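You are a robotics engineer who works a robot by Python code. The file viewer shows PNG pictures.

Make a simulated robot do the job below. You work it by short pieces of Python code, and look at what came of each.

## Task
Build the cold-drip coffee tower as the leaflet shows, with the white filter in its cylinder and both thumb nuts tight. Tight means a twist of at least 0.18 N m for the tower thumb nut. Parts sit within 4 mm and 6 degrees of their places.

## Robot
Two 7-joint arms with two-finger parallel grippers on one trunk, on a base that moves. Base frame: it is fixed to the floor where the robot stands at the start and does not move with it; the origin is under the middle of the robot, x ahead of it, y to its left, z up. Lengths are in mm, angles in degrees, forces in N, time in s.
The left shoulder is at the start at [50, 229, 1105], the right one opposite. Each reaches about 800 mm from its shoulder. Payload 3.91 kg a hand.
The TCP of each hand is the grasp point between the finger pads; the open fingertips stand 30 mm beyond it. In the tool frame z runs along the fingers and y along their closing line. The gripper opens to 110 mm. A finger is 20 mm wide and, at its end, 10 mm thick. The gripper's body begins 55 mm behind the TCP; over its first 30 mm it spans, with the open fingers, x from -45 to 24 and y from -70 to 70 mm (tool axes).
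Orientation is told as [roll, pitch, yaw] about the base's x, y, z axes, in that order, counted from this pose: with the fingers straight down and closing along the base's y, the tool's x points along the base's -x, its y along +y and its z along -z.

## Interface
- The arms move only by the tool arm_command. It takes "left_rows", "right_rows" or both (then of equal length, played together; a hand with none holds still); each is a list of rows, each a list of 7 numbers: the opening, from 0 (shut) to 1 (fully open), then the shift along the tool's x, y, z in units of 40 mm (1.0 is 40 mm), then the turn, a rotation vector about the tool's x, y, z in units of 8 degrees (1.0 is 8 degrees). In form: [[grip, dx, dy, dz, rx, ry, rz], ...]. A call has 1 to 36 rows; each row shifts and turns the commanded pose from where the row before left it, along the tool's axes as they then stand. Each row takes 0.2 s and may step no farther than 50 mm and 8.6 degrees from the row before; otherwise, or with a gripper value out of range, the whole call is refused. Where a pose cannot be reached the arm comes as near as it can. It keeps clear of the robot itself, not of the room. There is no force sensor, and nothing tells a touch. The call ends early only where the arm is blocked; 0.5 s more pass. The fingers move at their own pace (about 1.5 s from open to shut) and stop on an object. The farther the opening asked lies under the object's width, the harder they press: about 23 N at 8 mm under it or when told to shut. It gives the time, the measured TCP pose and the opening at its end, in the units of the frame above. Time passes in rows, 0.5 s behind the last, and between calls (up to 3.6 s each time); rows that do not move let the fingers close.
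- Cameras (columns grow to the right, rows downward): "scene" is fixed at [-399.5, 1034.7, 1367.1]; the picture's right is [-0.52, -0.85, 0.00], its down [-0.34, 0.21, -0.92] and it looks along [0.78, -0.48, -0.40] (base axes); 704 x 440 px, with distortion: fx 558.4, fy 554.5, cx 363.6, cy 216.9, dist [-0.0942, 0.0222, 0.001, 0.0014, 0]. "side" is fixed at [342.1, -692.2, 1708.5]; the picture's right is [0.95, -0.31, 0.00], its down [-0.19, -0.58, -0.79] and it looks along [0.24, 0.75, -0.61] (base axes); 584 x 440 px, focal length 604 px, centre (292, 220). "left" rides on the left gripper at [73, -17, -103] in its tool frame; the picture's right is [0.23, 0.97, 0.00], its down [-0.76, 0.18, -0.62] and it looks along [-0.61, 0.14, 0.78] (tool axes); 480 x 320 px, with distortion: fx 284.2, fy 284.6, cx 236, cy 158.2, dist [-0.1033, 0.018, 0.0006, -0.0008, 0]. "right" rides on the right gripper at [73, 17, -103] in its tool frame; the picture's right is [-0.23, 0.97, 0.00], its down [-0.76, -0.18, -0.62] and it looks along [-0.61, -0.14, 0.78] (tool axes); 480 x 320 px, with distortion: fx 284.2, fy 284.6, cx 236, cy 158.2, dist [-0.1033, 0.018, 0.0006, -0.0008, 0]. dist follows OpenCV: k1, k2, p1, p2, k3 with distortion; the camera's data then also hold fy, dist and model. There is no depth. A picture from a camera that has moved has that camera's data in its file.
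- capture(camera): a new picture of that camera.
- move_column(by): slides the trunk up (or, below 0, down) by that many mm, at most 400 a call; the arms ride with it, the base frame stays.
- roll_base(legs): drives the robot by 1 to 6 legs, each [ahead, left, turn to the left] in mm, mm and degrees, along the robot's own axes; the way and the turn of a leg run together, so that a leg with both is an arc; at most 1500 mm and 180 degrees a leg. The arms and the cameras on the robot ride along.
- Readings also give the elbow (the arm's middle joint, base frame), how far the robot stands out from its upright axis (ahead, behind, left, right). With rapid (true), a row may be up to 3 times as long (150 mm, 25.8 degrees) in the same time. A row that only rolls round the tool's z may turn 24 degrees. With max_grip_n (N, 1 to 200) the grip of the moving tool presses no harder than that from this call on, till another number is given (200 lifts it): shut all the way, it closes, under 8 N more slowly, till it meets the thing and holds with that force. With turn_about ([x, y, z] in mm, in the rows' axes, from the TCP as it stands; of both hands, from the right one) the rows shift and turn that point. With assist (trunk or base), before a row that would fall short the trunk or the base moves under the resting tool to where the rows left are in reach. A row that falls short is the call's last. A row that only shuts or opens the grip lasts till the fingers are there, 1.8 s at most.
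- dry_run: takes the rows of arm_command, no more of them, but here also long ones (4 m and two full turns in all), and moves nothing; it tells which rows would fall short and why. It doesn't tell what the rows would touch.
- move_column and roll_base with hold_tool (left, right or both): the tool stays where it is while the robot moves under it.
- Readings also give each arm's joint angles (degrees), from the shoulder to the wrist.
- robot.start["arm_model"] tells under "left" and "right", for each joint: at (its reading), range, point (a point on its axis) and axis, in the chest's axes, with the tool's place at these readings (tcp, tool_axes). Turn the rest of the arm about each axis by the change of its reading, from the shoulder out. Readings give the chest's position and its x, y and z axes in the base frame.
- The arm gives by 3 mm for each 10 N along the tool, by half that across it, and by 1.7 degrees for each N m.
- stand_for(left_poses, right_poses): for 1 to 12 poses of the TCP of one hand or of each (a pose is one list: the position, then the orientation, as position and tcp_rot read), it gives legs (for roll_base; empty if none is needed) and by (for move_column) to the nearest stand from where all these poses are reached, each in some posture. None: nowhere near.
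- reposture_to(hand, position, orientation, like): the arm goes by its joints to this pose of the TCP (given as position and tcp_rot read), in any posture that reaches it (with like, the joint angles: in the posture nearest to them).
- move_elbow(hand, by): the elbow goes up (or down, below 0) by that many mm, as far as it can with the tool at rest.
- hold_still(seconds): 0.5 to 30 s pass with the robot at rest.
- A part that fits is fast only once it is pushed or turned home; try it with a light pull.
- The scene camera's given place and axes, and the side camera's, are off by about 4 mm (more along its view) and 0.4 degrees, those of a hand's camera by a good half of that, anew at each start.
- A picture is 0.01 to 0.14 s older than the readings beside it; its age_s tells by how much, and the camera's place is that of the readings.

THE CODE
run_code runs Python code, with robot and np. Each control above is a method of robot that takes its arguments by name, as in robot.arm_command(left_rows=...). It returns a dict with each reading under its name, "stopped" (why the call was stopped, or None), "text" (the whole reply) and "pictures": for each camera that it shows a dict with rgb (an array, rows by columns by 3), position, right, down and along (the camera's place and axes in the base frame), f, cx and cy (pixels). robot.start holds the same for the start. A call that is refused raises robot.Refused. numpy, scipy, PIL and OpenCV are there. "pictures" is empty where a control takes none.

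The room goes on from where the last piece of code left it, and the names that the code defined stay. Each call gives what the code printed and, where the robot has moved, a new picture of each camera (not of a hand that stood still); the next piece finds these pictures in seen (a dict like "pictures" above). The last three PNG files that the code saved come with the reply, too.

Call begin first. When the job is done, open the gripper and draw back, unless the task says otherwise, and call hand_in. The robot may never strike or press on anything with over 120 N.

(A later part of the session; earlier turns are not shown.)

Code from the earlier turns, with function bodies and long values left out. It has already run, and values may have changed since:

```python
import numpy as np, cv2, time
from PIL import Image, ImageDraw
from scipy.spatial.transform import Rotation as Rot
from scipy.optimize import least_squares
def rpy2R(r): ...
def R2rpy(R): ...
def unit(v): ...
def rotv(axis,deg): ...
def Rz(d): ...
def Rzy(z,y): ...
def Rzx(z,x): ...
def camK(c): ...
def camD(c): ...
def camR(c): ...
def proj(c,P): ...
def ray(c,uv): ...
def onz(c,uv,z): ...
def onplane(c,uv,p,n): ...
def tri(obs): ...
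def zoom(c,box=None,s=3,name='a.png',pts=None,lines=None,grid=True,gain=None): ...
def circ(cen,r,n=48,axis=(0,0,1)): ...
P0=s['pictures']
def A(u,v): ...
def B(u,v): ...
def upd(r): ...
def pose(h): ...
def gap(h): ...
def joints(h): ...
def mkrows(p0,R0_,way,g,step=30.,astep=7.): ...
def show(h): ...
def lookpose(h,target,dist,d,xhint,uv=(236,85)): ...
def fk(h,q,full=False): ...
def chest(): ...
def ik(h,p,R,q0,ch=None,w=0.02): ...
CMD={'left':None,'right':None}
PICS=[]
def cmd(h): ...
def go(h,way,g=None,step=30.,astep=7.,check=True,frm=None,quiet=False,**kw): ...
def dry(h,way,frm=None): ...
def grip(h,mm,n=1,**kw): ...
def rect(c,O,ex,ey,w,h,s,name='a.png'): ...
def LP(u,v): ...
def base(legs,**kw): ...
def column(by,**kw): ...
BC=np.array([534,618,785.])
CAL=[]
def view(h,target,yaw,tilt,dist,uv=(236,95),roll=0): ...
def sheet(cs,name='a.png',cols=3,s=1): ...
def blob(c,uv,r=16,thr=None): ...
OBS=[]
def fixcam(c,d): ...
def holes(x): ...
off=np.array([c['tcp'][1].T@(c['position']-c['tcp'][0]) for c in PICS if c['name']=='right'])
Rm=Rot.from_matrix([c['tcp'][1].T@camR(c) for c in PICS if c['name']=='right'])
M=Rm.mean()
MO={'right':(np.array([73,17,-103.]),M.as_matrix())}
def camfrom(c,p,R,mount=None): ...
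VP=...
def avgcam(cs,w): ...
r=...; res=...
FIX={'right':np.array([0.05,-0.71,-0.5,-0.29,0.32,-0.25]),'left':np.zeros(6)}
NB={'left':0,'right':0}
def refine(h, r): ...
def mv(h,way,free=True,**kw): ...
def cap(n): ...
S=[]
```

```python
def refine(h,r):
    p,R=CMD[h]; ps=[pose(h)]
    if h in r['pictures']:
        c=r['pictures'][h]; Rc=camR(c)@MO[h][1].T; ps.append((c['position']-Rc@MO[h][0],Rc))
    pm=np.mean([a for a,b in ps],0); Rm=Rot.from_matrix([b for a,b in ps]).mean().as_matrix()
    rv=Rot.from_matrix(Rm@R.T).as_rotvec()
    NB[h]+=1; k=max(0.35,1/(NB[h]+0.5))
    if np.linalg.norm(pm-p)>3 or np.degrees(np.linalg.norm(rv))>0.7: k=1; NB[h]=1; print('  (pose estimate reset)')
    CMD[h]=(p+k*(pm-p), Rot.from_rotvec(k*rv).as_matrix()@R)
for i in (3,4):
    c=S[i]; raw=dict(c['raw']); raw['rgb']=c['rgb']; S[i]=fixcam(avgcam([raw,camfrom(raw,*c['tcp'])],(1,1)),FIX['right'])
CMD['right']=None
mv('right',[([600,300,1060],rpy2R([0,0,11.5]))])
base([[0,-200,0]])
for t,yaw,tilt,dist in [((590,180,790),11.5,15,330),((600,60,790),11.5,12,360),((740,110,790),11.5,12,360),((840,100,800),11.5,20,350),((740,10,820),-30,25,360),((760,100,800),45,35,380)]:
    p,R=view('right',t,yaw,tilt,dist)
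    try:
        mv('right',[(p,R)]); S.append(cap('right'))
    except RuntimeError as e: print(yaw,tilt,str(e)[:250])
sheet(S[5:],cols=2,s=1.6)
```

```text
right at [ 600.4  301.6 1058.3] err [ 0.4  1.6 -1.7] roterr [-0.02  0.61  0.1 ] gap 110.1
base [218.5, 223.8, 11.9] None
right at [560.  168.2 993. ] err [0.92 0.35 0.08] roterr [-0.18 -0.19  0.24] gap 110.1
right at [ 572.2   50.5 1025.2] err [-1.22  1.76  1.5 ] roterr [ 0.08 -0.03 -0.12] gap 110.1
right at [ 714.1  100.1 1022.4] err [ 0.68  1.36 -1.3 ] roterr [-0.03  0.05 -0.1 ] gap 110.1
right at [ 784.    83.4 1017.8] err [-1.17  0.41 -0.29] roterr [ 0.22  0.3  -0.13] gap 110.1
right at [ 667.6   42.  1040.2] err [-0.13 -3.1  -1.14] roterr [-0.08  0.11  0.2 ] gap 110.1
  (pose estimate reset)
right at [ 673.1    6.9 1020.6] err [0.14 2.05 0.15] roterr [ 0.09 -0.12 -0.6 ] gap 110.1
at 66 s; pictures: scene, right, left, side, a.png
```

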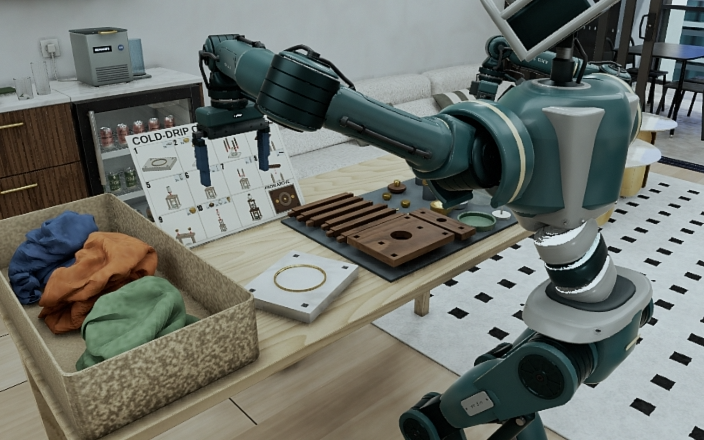

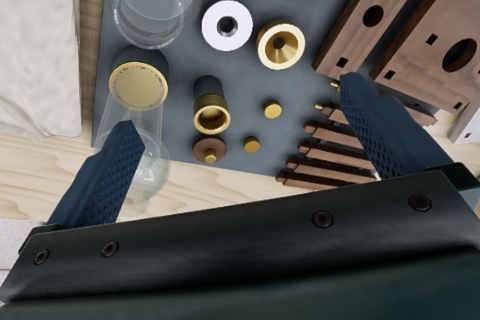

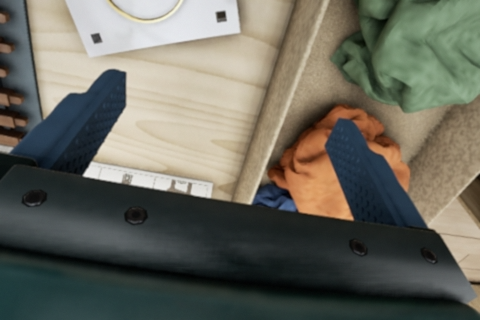

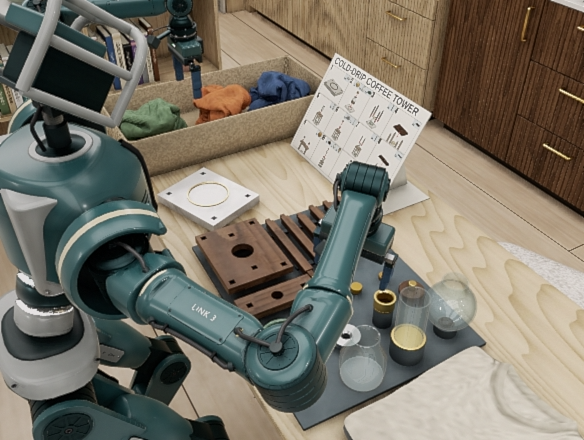

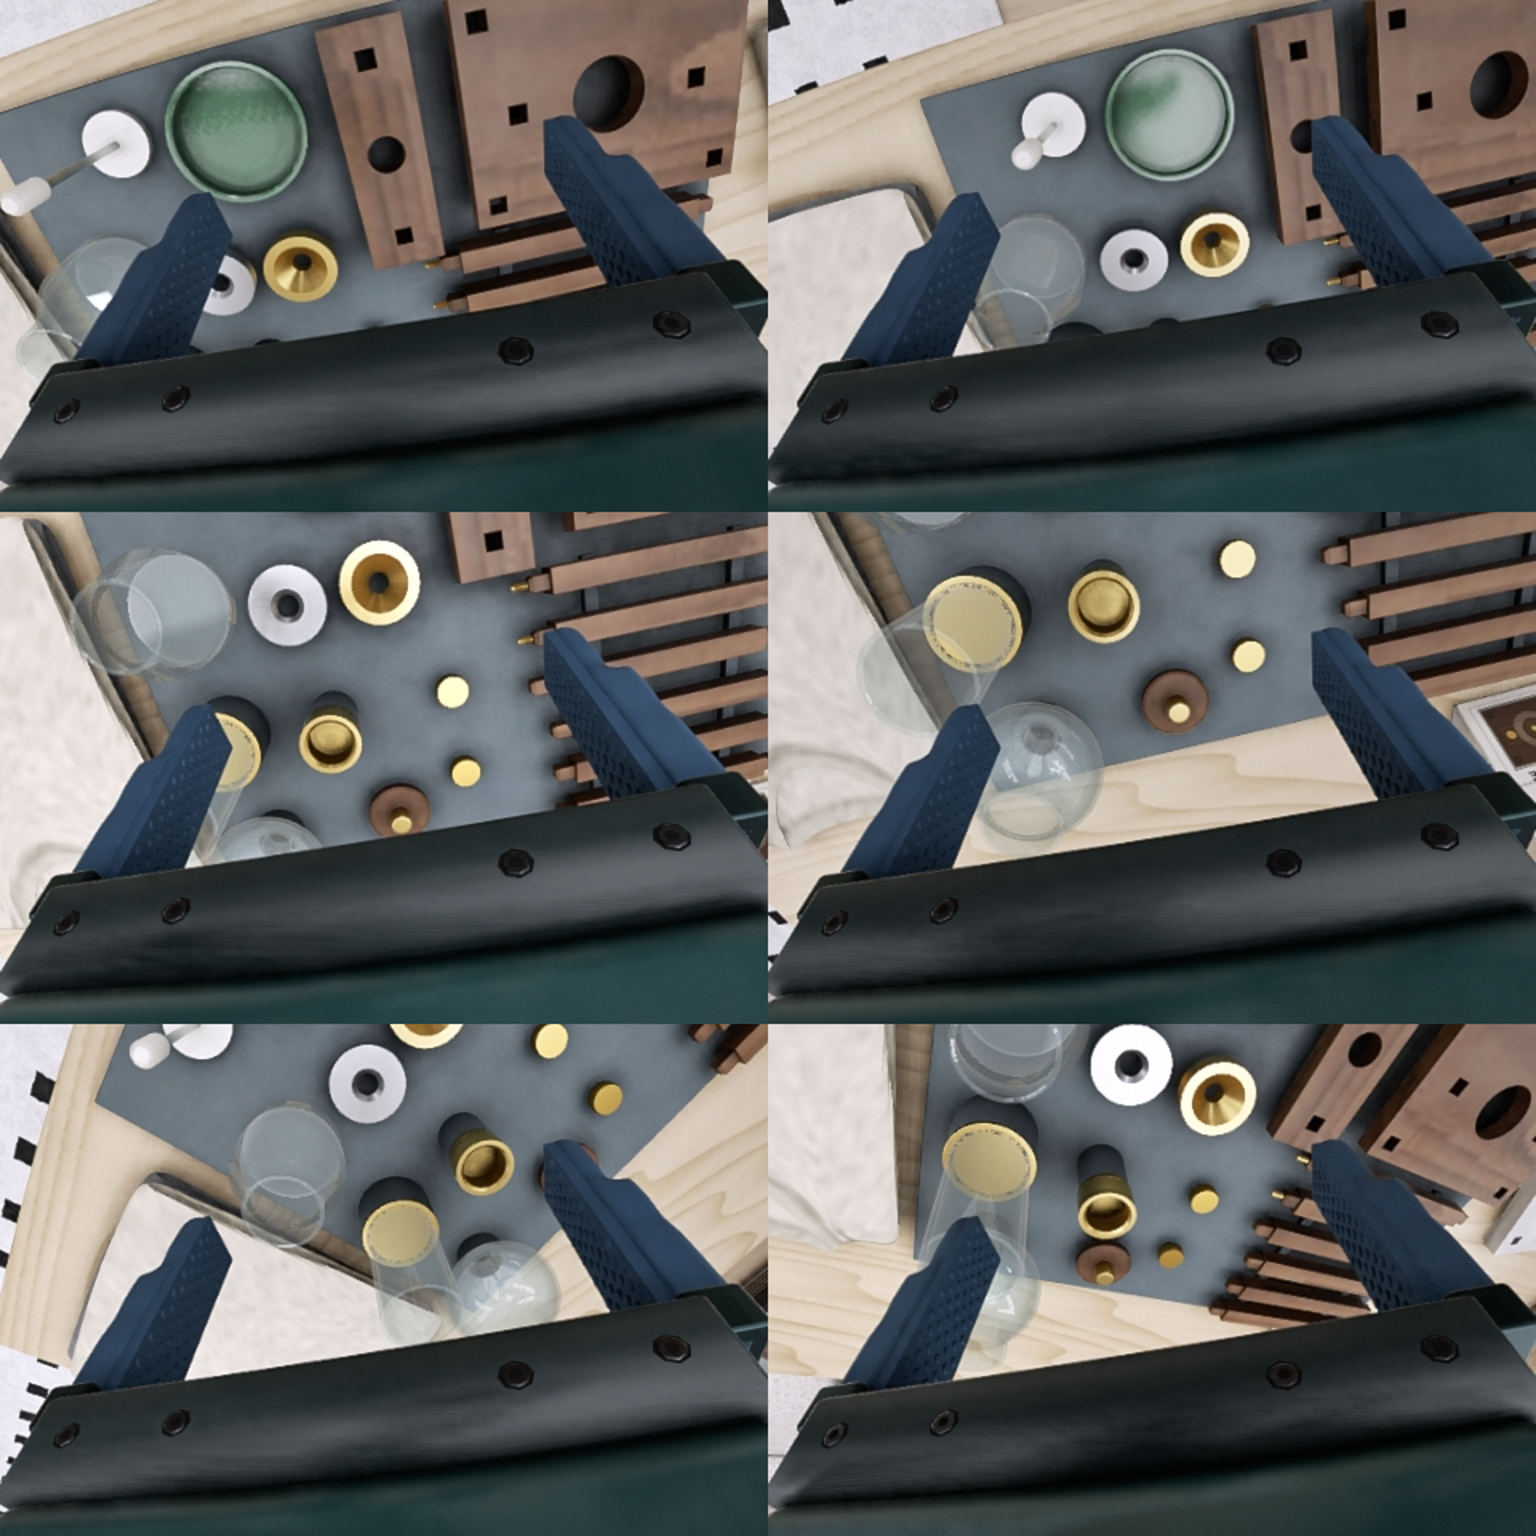

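```python
show('right')
lib4=r'''
from scipy.ndimage import map_coordinates, gaussian_filter
GM=np.ones((320,480),np.uint8)
cv2.fillPoly(GM,[np.array([(0,270),(25,226),(44,218),(82,158),(98,148),(112,120),(132,116),(149,146),(120,216),(380,176),(337,108),(337,71),(360,68),(382,92),(400,94),(460,160),(480,180),(480,320),(0,320)])],0)
def edgepts(c,L,w=3.,sign=0,minq=6,mask='auto',sig=0.6,chan=None):
    if '_g' not in c or c.get('_gs')!=sig:
        c['_g']=np.stack([gaussian_filter(c['rgb'][...,k].astype(float),sig) for k in range(3)]); c['_gs']=sig
    H,W=c['rgb'].shape[:2]; q=proj(c,L); t=np.gradient(q,axis=0); t/=np.linalg.norm(t,axis=1)[:,None]+1e-9; n=np.c_[-t[:,1],t[:,0]]
    s=np.arange(-w-1,w+1.01,.25); X=q[:,None,:]+s[None,:,None]*n[:,None,:]
    V=np.stack([map_coordinates(g,[X[...,1],X[...,0]],order=1,mode='nearest') for g in c['_g']])
    D=V[:,:,4:]-V[:,:,:-4]; sm=s[2:-2]
    if chan is not None: G=np.tensordot(np.array(chan,float),D,1); G=G*sign if sign else abs(G)
    else: G=np.sqrt((D**2).mean(0)) if not sign else sign*D.mean(0)
    G=gaussian_filter(G,(0,1.0))
    out=[]
    m=(GM if c.get('name')=='right' else None) if isinstance(mask,str) else mask
    for i in range(len(q)):
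        u,v=q[i]
        if not(2<u<W-3 and 2<v<H-3): continue
        if m is not None and not m[int(v),int(u)]: continue
        k=G[i].argmax()
        if k==0 or k==G.shape[1]-1 or G[i,k]<minq: continue
        a,b,cc=G[i,k-1:k+2]; d=sm[k]+.25*.5*(a-cc)/(a-2*b+cc-1e-9)
        out.append((i,q[i]+d*n[i],n[i]))
    return out
def fit(model,x0,cams,ws=(5,3,2),free=None,prior=None,verbose=True,**kw):
    # model(x,c)-> list of polylines
    x=np.array(x0,float); free=list(range(len(x))) if free is None else free
    for w in ws:
        E=[]
        for ci,c in enumerate(cams):
            for li,L in enumerate(model(x,c)):
                if L is None: continue
                e=edgepts(c,L,w,**kw)
                if e: E.append((ci,li,np.array([a[0] for a in e]),np.array([a[1] for a in e]),np.array([a[2] for a in e])))
        def f(y,split=False):
            z=x.copy(); z[free]=y; M=[model(z,c) for c in cams]
            r=[((proj(cams[ci],M[ci][li][I])-Q)*N).sum(1) for ci,li,I,Q,N in E if M[ci][li] is not None]
            if prior is not None: r.append(((z-np.array(x0))/np.array(prior))[free]*2)
            return np.concatenate(r)
        r=least_squares(f,x[free],loss='cauchy',f_scale=.5); x[free]=r.x
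    if verbose: print('fit',x,'n',len(r.fun),'med',np.median(abs(r.fun)).round(2))
    return x
def mcirc(x,c=None): return [circ(x[:3],x[3],60)]
def seg(a,b,n=20,m=0.08): t=np.linspace(m,1-m,n)[:,None]; return np.array(a)*(1-t)+np.array(b)*t
def overlay(cams,lines,cen,half=45,s=4,name='a.png',cols=4,gain=None):
    ims=[]
    for c in cams:
        u,v=proj(c,cen); H,W=c['rgb'].shape[:2]
        if not(-20<u<W+20 and -20<v<H+20): continue
        u,v=int(u),int(v)
        ims.append(zoom(c,(u-half,v-half,u+half,v+half),s,None,lines=(lines(c) if callable(lines) else lines),gain=gain))
    sheet(ims,name,min(cols,len(ims)))
'''
open('lib4.py','w').write(lib4); exec(lib4)
def Z(i,u,v): return (S[5+i],((u%768)/1.6-.2,(v%512)/1.6-.2))
for n,o in [('coaster',[Z(0,236,131),Z(1,1170,114)]),('funnel',[Z(0,300,269),Z(1,1215,245),Z(2,380,583),Z(5,1217,1099)]),('cap',[Z(1,1134,260),Z(2,287,605),Z(4,367,1083),Z(5,1131,1064)]),('valve',[Z(2,330,745),Z(3,1104,609),Z(4,485,1167),Z(5,1108,1215)]),('cylring',[Z(3,973,624),Z(4,400,1234),Z(5,990,1162)]),('nutA',[Z(2,453,692),Z(3,1238,560),Z(4,551,1040),Z(5,1204,1201)]),('nutB',[Z(2,466,773),Z(3,1249,657),Z(4,607,1099),Z(5,1171,1257)]),('lid',[Z(2,399,812),Z(3,1176,703),Z(5,1103,1265)]),('knob',[Z(2,402,825),Z(3,1179,713),Z(5,1105,1278)]),('carafe top',[Z(2,117,628),Z(4,283,1212),Z(1,1012,322)]),('carafe bot',[Z(2,178,603),Z(4,292,1148)]),('fdisc',[Z(0,116,144),Z(1,1053,124)]),('ftop',[Z(0,14,203),Z(1,1023,158),Z(4,145,1053)])]:
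    print(n,*tri(o))
```

```text
right pos [673.1, 6.9, 1020.6] rot [6.2, -9.6, 44.4] gap 110.1 q [99.3, 72.4, -81.4, 112.7, -75.6, 94.5, -170.9] elb [475.4, -251.0, 1127.4] t 66.1
coaster [570.54  81.97 784.54] [ 0.  0. -0. -0.]
funnel [679.34 116.15 792.55] [ 0.2 -0.1 -0.7  0.   0.1  0.1  0.4  0.1]
cap [691.14  46.98 786.28] [-0.6 -0.3  0.3 -0.4  0.6  0.7  0.3 -0.1]
valve [785.22  74.24 837.42] [ 0.8 -0.1  0.5 -1.5  0.7  1.1 -1.6 -0.1]
cylring [795.25 -15.64 813.79] [ 0.2 -0.6  0.5  0.1 -0.5  0. ]
nutA [767.44 174.14 779.55] [ 0.3  0.1  0.2 -0.9  0.7  0.7 -0.7 -0.6]
nutB [842.53 188.05 779.06] [ 0.4  0.   0.2 -1.   0.6  0.5 -1.  -0.2]
lid [876.01 126.4  786.14] [ 0.5  1.2 -0.1 -1.1 -0.3 -0.2]
knob [877.12 126.8  804.2 ] [ 0.1  0.3  0.4 -0.8 -0.8  0.3]
carafe top [690.33 -39.01 876.76] [-0.2 -0.3  0.8 -0.  -0.4 -0.1]
carafe bot [684.06 -31.97 789.75] [ 0.9 -0.4 -0.5  1. ]
fdisc [574.63  -9.35 777.42] [-0.1 -0.2  0.1  0.3]
ftop [575.29  -9.84 894.88] [-0.4 -0.1  0.2 -0.2  0.4  0.1]
at 66 s; pictures: none, as the robot has not moved
```

```python
SS=S[5:]
O={}
for n,x0 in [('coaster',[570.5,82,784.5,48]),('funnel',[679.3,116.2,792.5,30]),('cap',[691.1,47,786.3,30]),('valve',[785.2,74.2,837.4,21]),('cylring',[795.2,-15.6,813.8,31]),('nutA',[767.4,174.1,779.5,12.5]),('nutB',[842.5,188,779,12.5]),('lid',[876,126.4,786,25]),('carafe',[690.3,-39,876.8,26]),('fdisc',[574.6,-9.4,777.4,25])]:
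    print(n,end=' '); O[n]=fit(mcirc,x0,SS,ws=(3,2,1.5))
L=[circ(x[:3],x[3]) for x in O.values()]
sheet([zoom(c,(0,0,380,230),2.3,None,lines=L) for c in SS],cols=2)
```

```text
coaster fit [572.12  81.27 778.67  48.83] n 107 med 0.45
funnel fit [679.24 116.05 794.49  29.22] n 264 med 0.18
cap fit [691.75  47.06 788.88  29.16] n 264 med 0.26
valve fit [786.47  73.48 833.85  22.59] n 213 med 0.17
cylring fit [794.64 -15.29 817.37  33.04] n 200 med 0.27
nutA fit [768.09 174.37 776.78  13.06] n 209 med 0.15
nutB fit [843.91 188.52 776.46  13.02] n 225 med 0.21
lid fit [877.19 127.25 785.86  27.81] n 153 med 0.35
carafe fit [690.26 -38.65 879.42  26.72] n 183 med 0.38
fdisc fit [574.97  -9.09 779.09  24.79] n 140 med 0.15
at 66 s; pictures: a.png
```

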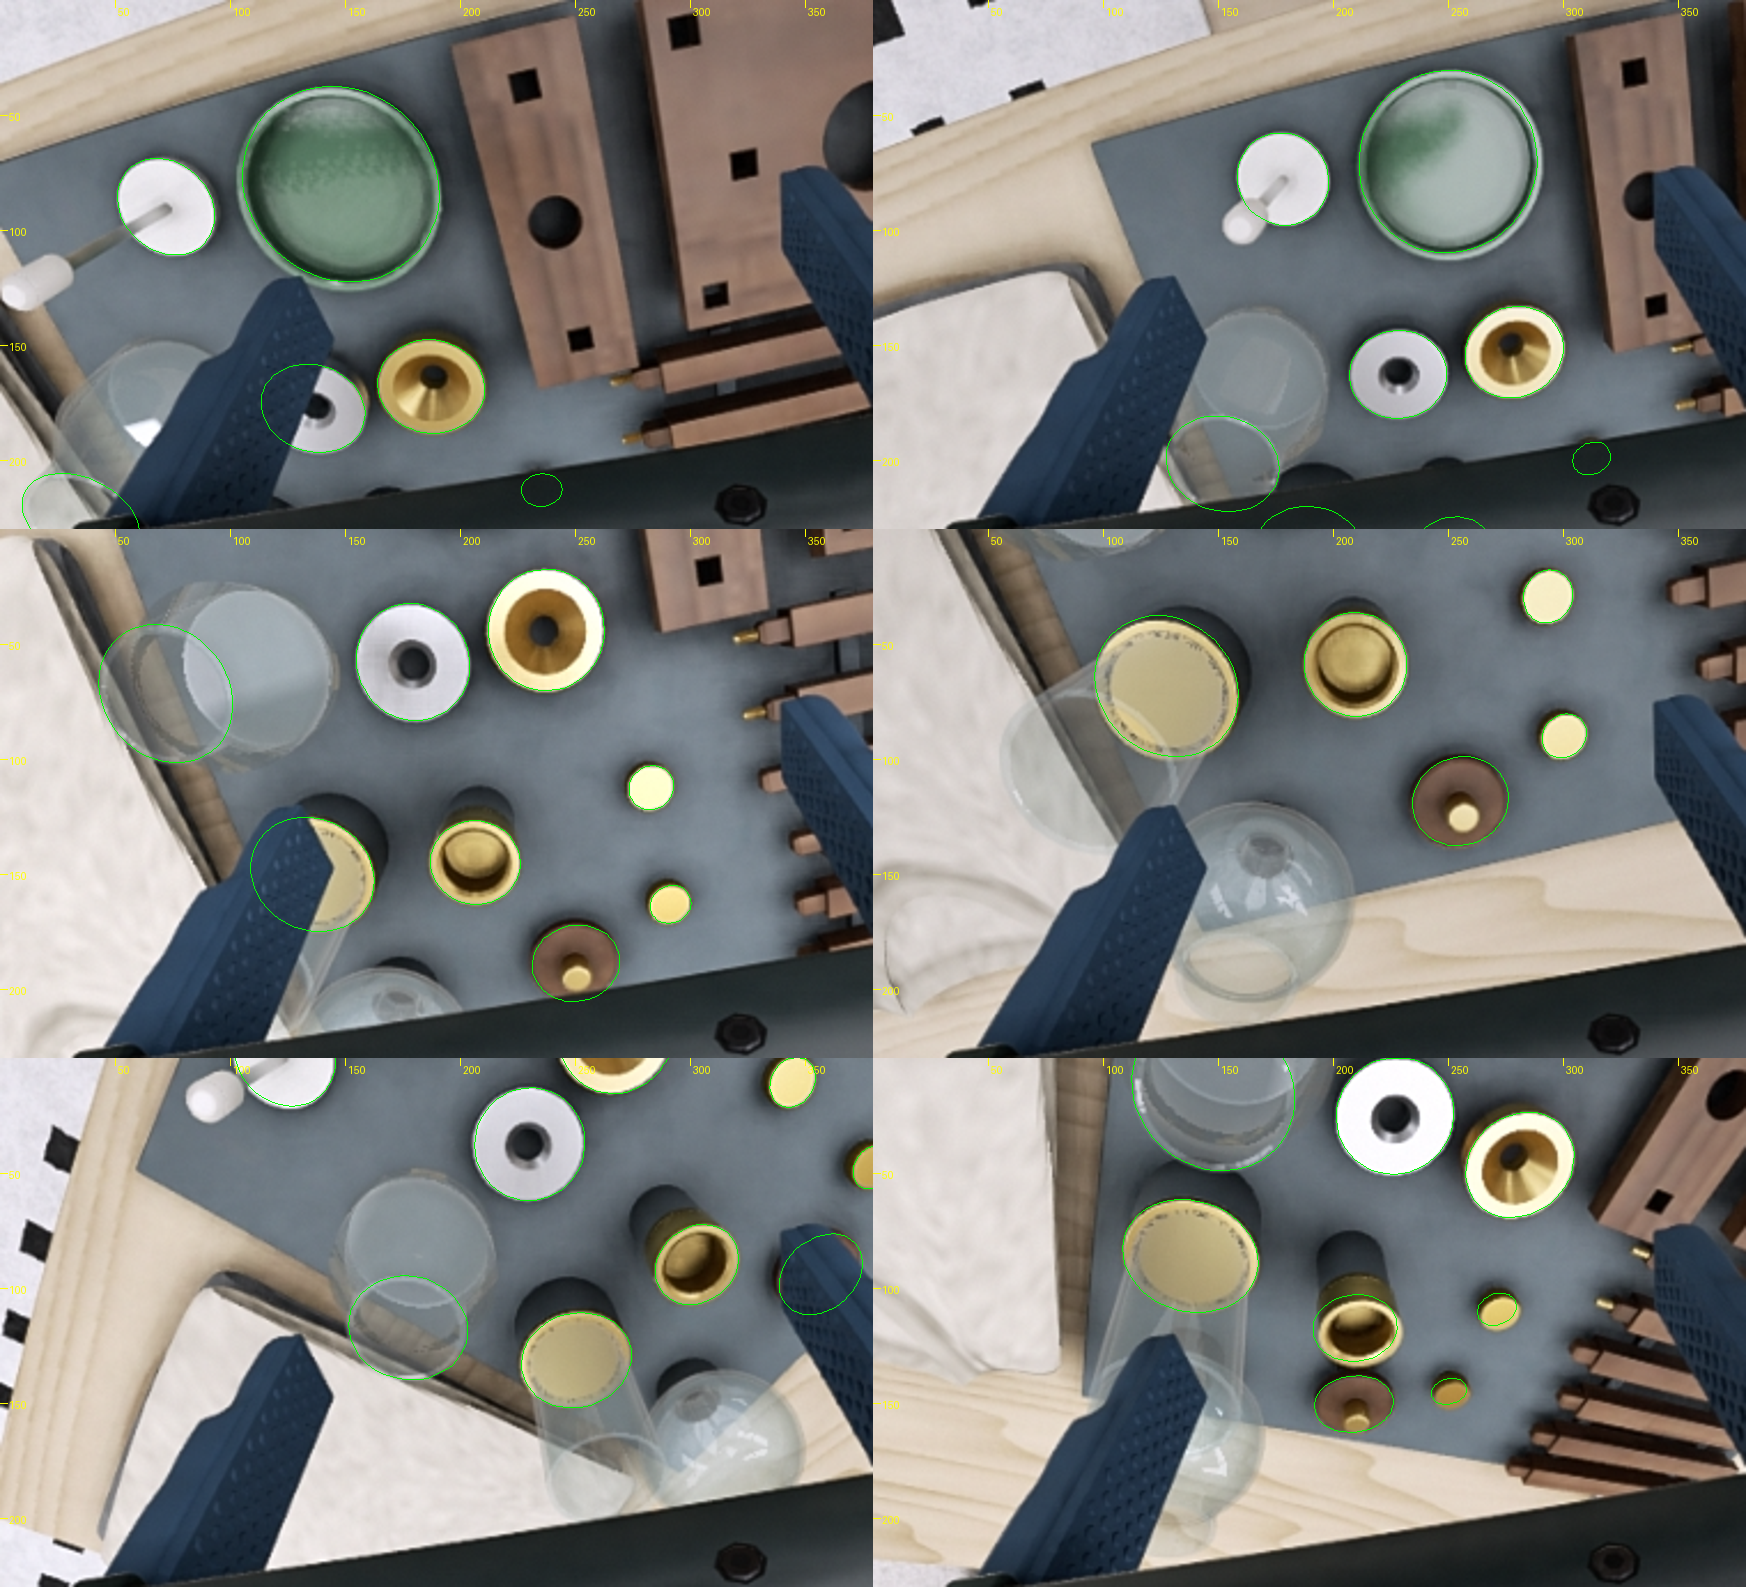

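```python
mv('right',[([620,0,1050],rpy2R([0,0,11.5]))])
base([[-170,0,0]])
LO=[]
for t,yaw,tilt,dist in [((600,40,810),11.5,68,300),((690,110,800),5,62,290),((570,270,785),20,70,260)]:
    p,R=view('right',t,yaw,tilt,dist)
    print(p,R2rpy(R))
    try:
        mv('right',[(p,R)]); LO.append(cap('right')); show('right')
    except RuntimeError as e: print(yaw,tilt,str(e)[:250])
for i,c in enumerate(LO): zoom(c,(40,0,420,220),4,'abc'[i]+'.png')
```

```text
right at [ 619.    -0.8 1051.2] err [-1.  -0.8  1.2] roterr [-0.06 -0.22 -0.  ] gap 110.1
base [48.3, 188.8, 11.5] None
[450.3    3.69 894.75] [  6.22 -42.45  11.5 ]
11.5 68 DRY right hand would fall short: row 5, 6, 7 (row 5: joint 4 at its end (1 is at the shoulder); short by 12.0 mm and 3.0 degrees; the last pose is in reach with the trunk moved by 100.0 mm; with assist the robot looks for a place from which the rows 
[555.61  92.48 895.68] [  6.22 -36.45   5.  ]
right at [553.9  94.3 895.3] err [-1.71  1.82 -0.38] roterr [-0.35  0.12  0.05] gap 110.1
right pos [553.9, 94.3, 895.3] rot [5.8, -36.3, 5.3] gap 110.1 q [82.3, 56.2, -93.3, 124.7, -134.1, 71.1, -98.8] elb [376.0, -228.7, 1080.0] t 72.1
[459.94 223.83 850.64] [  6.22 -44.45  20.  ]
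right at [460.9 221.5 851.7] err [ 0.96 -2.33  1.06] roterr [ 0.04 -0.14 -0.11] gap 110.1
right pos [460.9, 221.5, 851.7] rot [6.2, -44.6, 19.9] gap 110.1 q [72.3, 34.8, -99.4, 129.9, -158.9, 79.5, -87.0] elb [423.7, -129.6, 1022.9] t 73.8
at 74 s; pictures: scene, right, left, side, a.png, b.png
```

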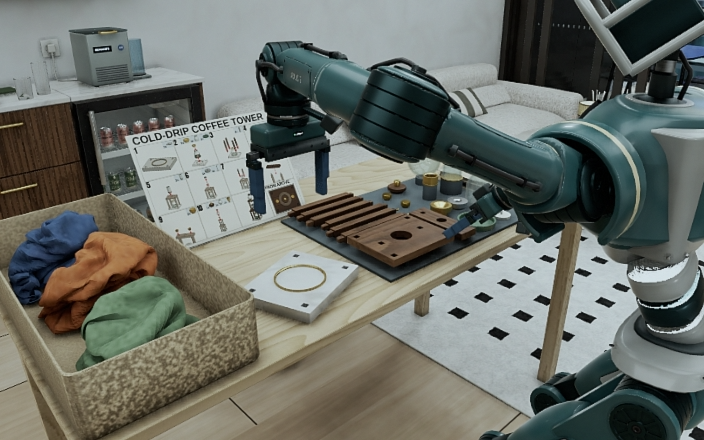

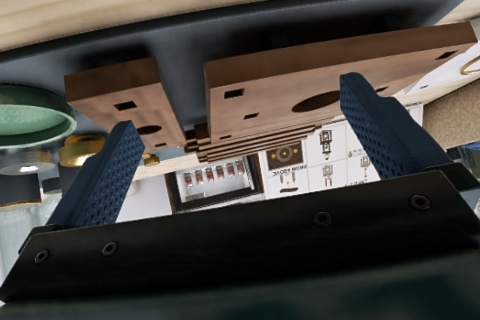

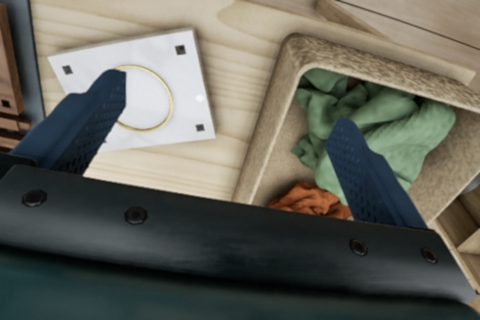

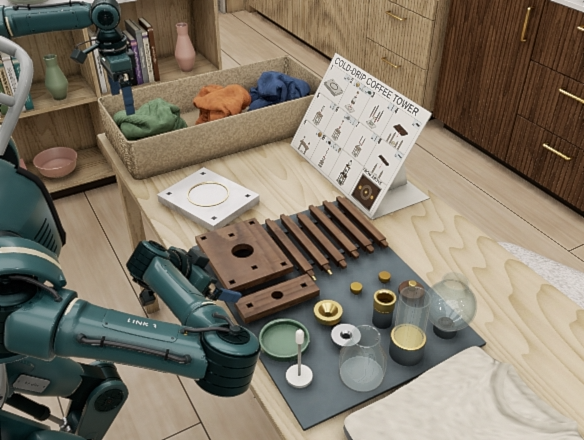

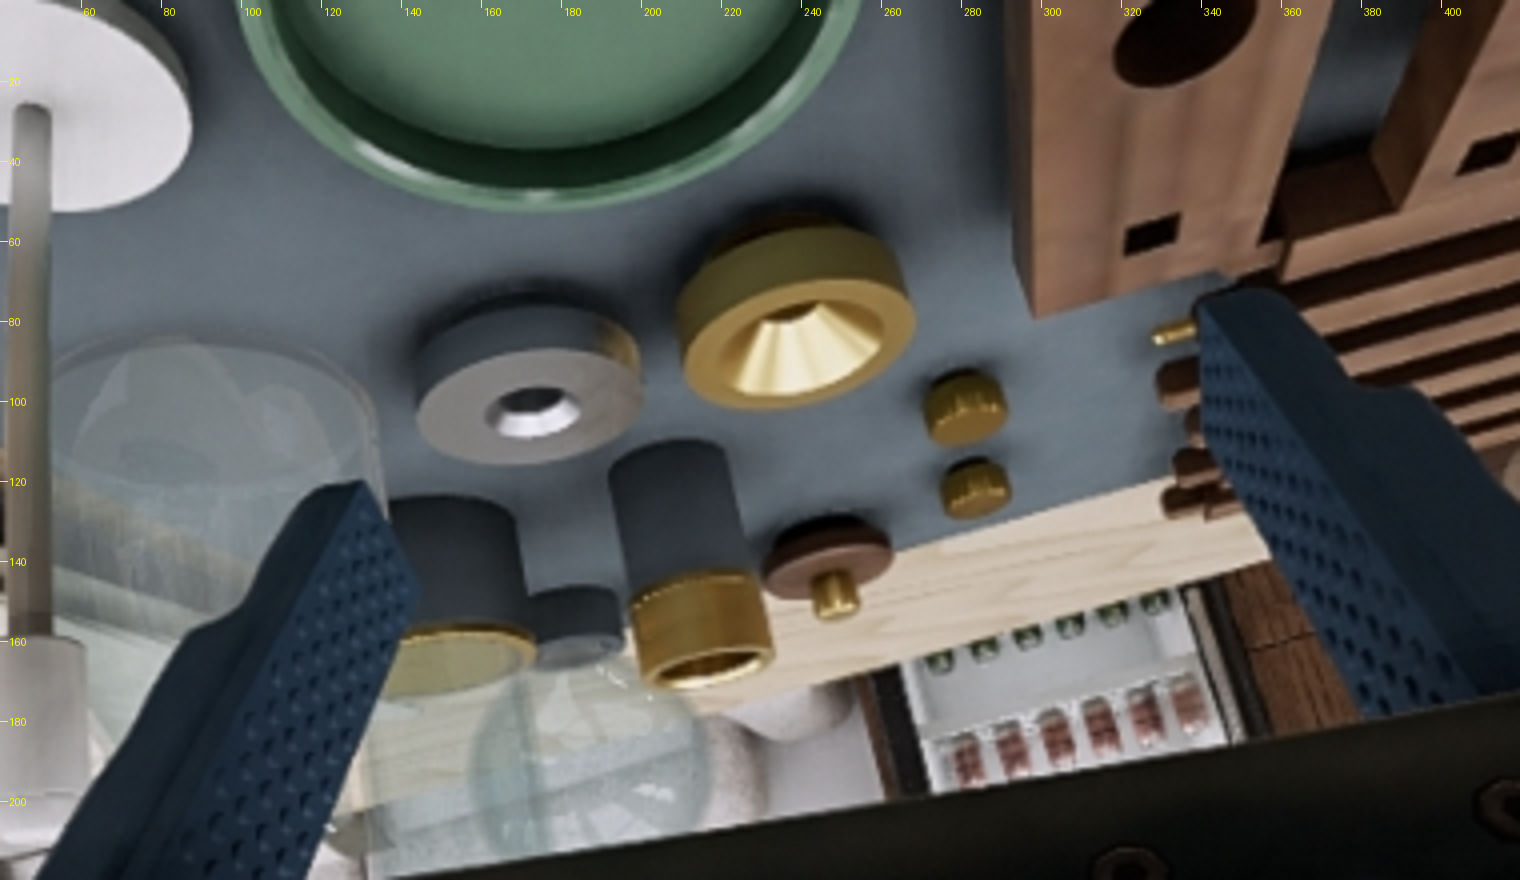

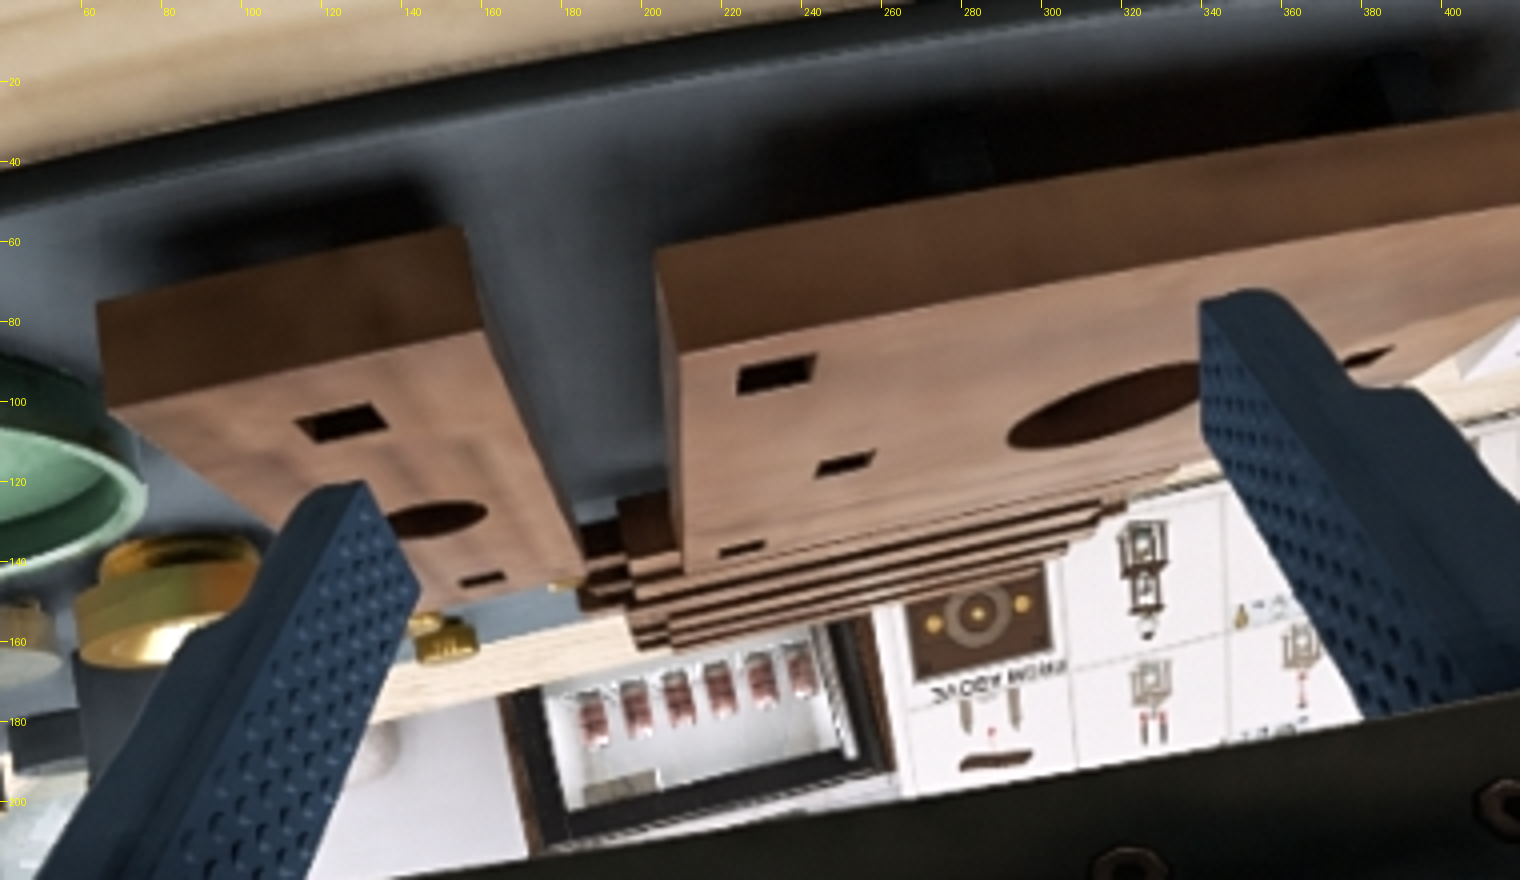

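```python
p,R=cmd('right')
mv('right',[(p+[-10,0,60],R),([500,150,1030],rpy2R([0,0,11.5]))])
def sq(cen,a,w,l,n=14,m=.1):
    C=[np.array(cen)+Rz(a)@[sx*w/2,sy*l/2,0] for sx,sy in[(1,-1),(-1,-1),(-1,1),(1,1)]]
    return [seg(C[i],C[(i+1)%4],n,m) for i in range(4)]
print('shelf ctr',tri([(S[4],(371/1.6,(1163-1024)/1.6)),Z(0,608,94),Z(1,1499,88)]))
print('bar ctr',tri([(S[4],(147/1.6,(1241-1024)/1.6)),Z(0,386,155)]))
print('bar h1',tri([(S[4],(100/1.6,(1147-1024)/1.6)),Z(0,366,60),Z(1,1297,50),(LO[1],(40+341/4,423/4))]))
print('bar h2',tri([(S[0],(80/1.6,84/1.6)),Z(0,404,236),Z(1,1314,213),(LO[1],(40+483/4,580/4))]))
print('sh m1',tri([(S[4],(270/1.6,(1193-1024)/1.6)),Z(0,518,114),Z(1,1424,101),(LO[1],(40+845/4,463/4))]))
print('sh m2',tri([(S[4],(476/1.6,(1138-1024)/1.6)),Z(0,696,78)]))
print('sh c1',tri([(S[4],(198/1.6,(1100-1024)/1.6)),Z(0,476,21),Z(1,1397,20),(LO[1],(40+776/4,374/4))]))
print('sh c2',tri([(S[4],(274/1.6,(1288-1024)/1.6)),Z(0,499,205),(S[0],(175/1.6,34/1.6)),(LO[1],(40+742/4,548/4))]))
```

```text
right at [ 500.7  148.4 1028.1] err [ 0.7 -1.6 -1.9] roterr [ 0.27  0.16 -0.2 ] gap 110.1
shelf ctr (array([553.03, 337.52, 808.58]), array([-0.4, -1.3,  0.5,  1.8, -0.3, -0.4]))
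bar ctr (array([592.02, 186.32, 798.34]), array([-0.4, -1.5,  0.3,  1.6]))
bar h1 (array([528.08, 175.23, 798.75]), array([-0.4, -2.1,  0.3,  1. ,  0.7,  1.5, -0.5,  0. ]))
bar h2 (array([653.81, 198.47, 799.4 ]), array([ 0.3, -1.2,  0.5,  0.8, -0.2,  0.8, -0.6,  0.1]))
sh m1 (array([564.66, 275.05, 808.46]), array([-0.4, -2.3,  0.5,  1.3,  0.1,  1.3, -0.3,  0.1]))
sh m2 (array([542.37, 400.7 , 810.05]), array([-0.4, -1.7,  0.3,  2. ]))
sh c1 (array([507.23, 243.92, 808.57]), array([-0.4, -2.5,  0.9,  1.8,  0. ,  0.9, -0.5,  0.1]))
sh c2 (array([630.51, 266.35, 808.65]), array([-0.2, -1.4, -0.2,  2.1,  0.6, -0.7, -0.4,  0.4]))
at 76 s; pictures: scene, right, side
```

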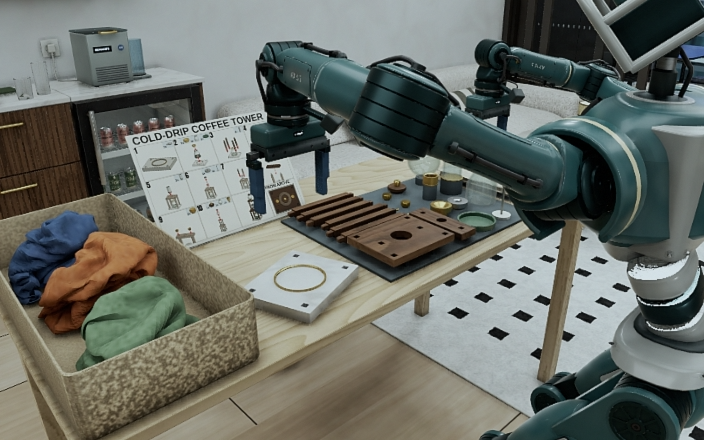

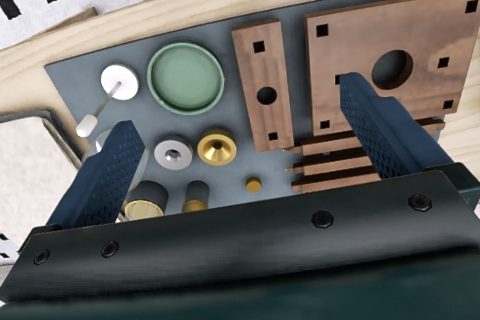

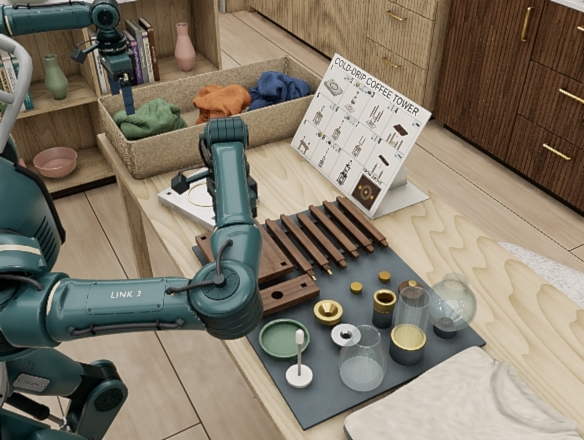

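```python
c1=cap('right')
def mshelf(x,c=None):
    cen=np.array(x[:3]); a=x[3]; L=sq(cen,a,x[4],x[5],24,.05)+[circ(cen,x[6])]
    for sx in(1,-1):
        for sy in(1,-1): L+=sq(cen+Rz(a)@[sx*x[7]/2,sy*x[8]/2,0],a,x[9],x[9],4,.25)
        L+=sq(cen+Rz(a)@[0,sx*x[10]/2,0],a,x[9],x[9],4,.25)
    return L
cs=[S[5],S[6],LO[1],c1]
SH=fit(mshelf,[553,337.5,808.5,10.2,152,196,24,124,168,12,128],cs,ws=(4,2,1.5))
def mbar(x,c=None):
    cen=np.array(x[:3]); a=x[3]; L=sq(cen,a,x[4],x[5],24,.05)+[circ(cen,x[6])]
    for sx in(1,-1): L+=sq(cen+Rz(a)@[sx*x[7]/2,0,0],a,x[8],x[8],4,.25)
    return L
BAR=fit(mbar,[591,186.5,799,10.3,176,56,12,128,12],cs,ws=(4,2,1.5))
sheet([zoom(c,(60,0,480,200),2.1,None,lines=mshelf(SH)+mbar(BAR)) for c in cs],cols=2)
T=10.3; tx=Rz(T)@[1,0,0]; ty=Rz(T)@[0,1,0]
def T2W(a,b,z): return Rz(T)@np.array([a,b,z],float)
def W2T(p): return Rz(-T)@np.array(p,float)
def topview(c,a0,a1,b0,b1,z,s=4,name=None,st=10):
    o=rect(c,T2W(a1,b1,z),-ty,-tx,b1-b0,a1-a0,s,None); im=Image.fromarray(o); d=ImageDraw.Draw(im)
    for b in range(b0,b1,st): x=(b1-b)*s; d.line([x,0,x,6],fill=(255,255,0)); d.text((x-8,7),str(b),fill=(255,255,0))
    for a in range(a0,a1,st): y=(a1-a)*s; d.line([0,y,6,y],fill=(255,255,0)); d.text((8,y-5),str(a),fill=(255,255,0))
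    if name: im.save(name)
    return im
print('post end',tri([(S[0],(138/1.6,128/1.6)),(S[2],(188/1.6,(708-512)/1.6)),Z(2,514,588)]))
print('post corner',tri([(S[1],((1255-768)/1.6,35/1.6)),(S[0],(487/1.6,196/1.6))]))
sheet([topview(c,670,970,110,370,793,3.3) for c in (S[0],S[1],S[2],S[3])],'b.png',2)
```

```text
fit [551.81 337.92 808.32  10.43 155.61 200.55  25.7  124.33 168.85  12.74 128.55] n 657 med 0.3
fit [589.56 186.66 799.14  10.44 175.22  55.94  13.03 127.86  12.7 ] n 622 med 0.24
post end (array([687.76, 218.62, 787.16]), array([-1.9, -0.6,  0.5, -1.2,  0.7,  1.4]))
post corner (array([760.09, 464.32, 780.5 ]), array([-0.3,  0. ,  0.5,  0. ]))
at 76 s; pictures: a.png, b.png
```

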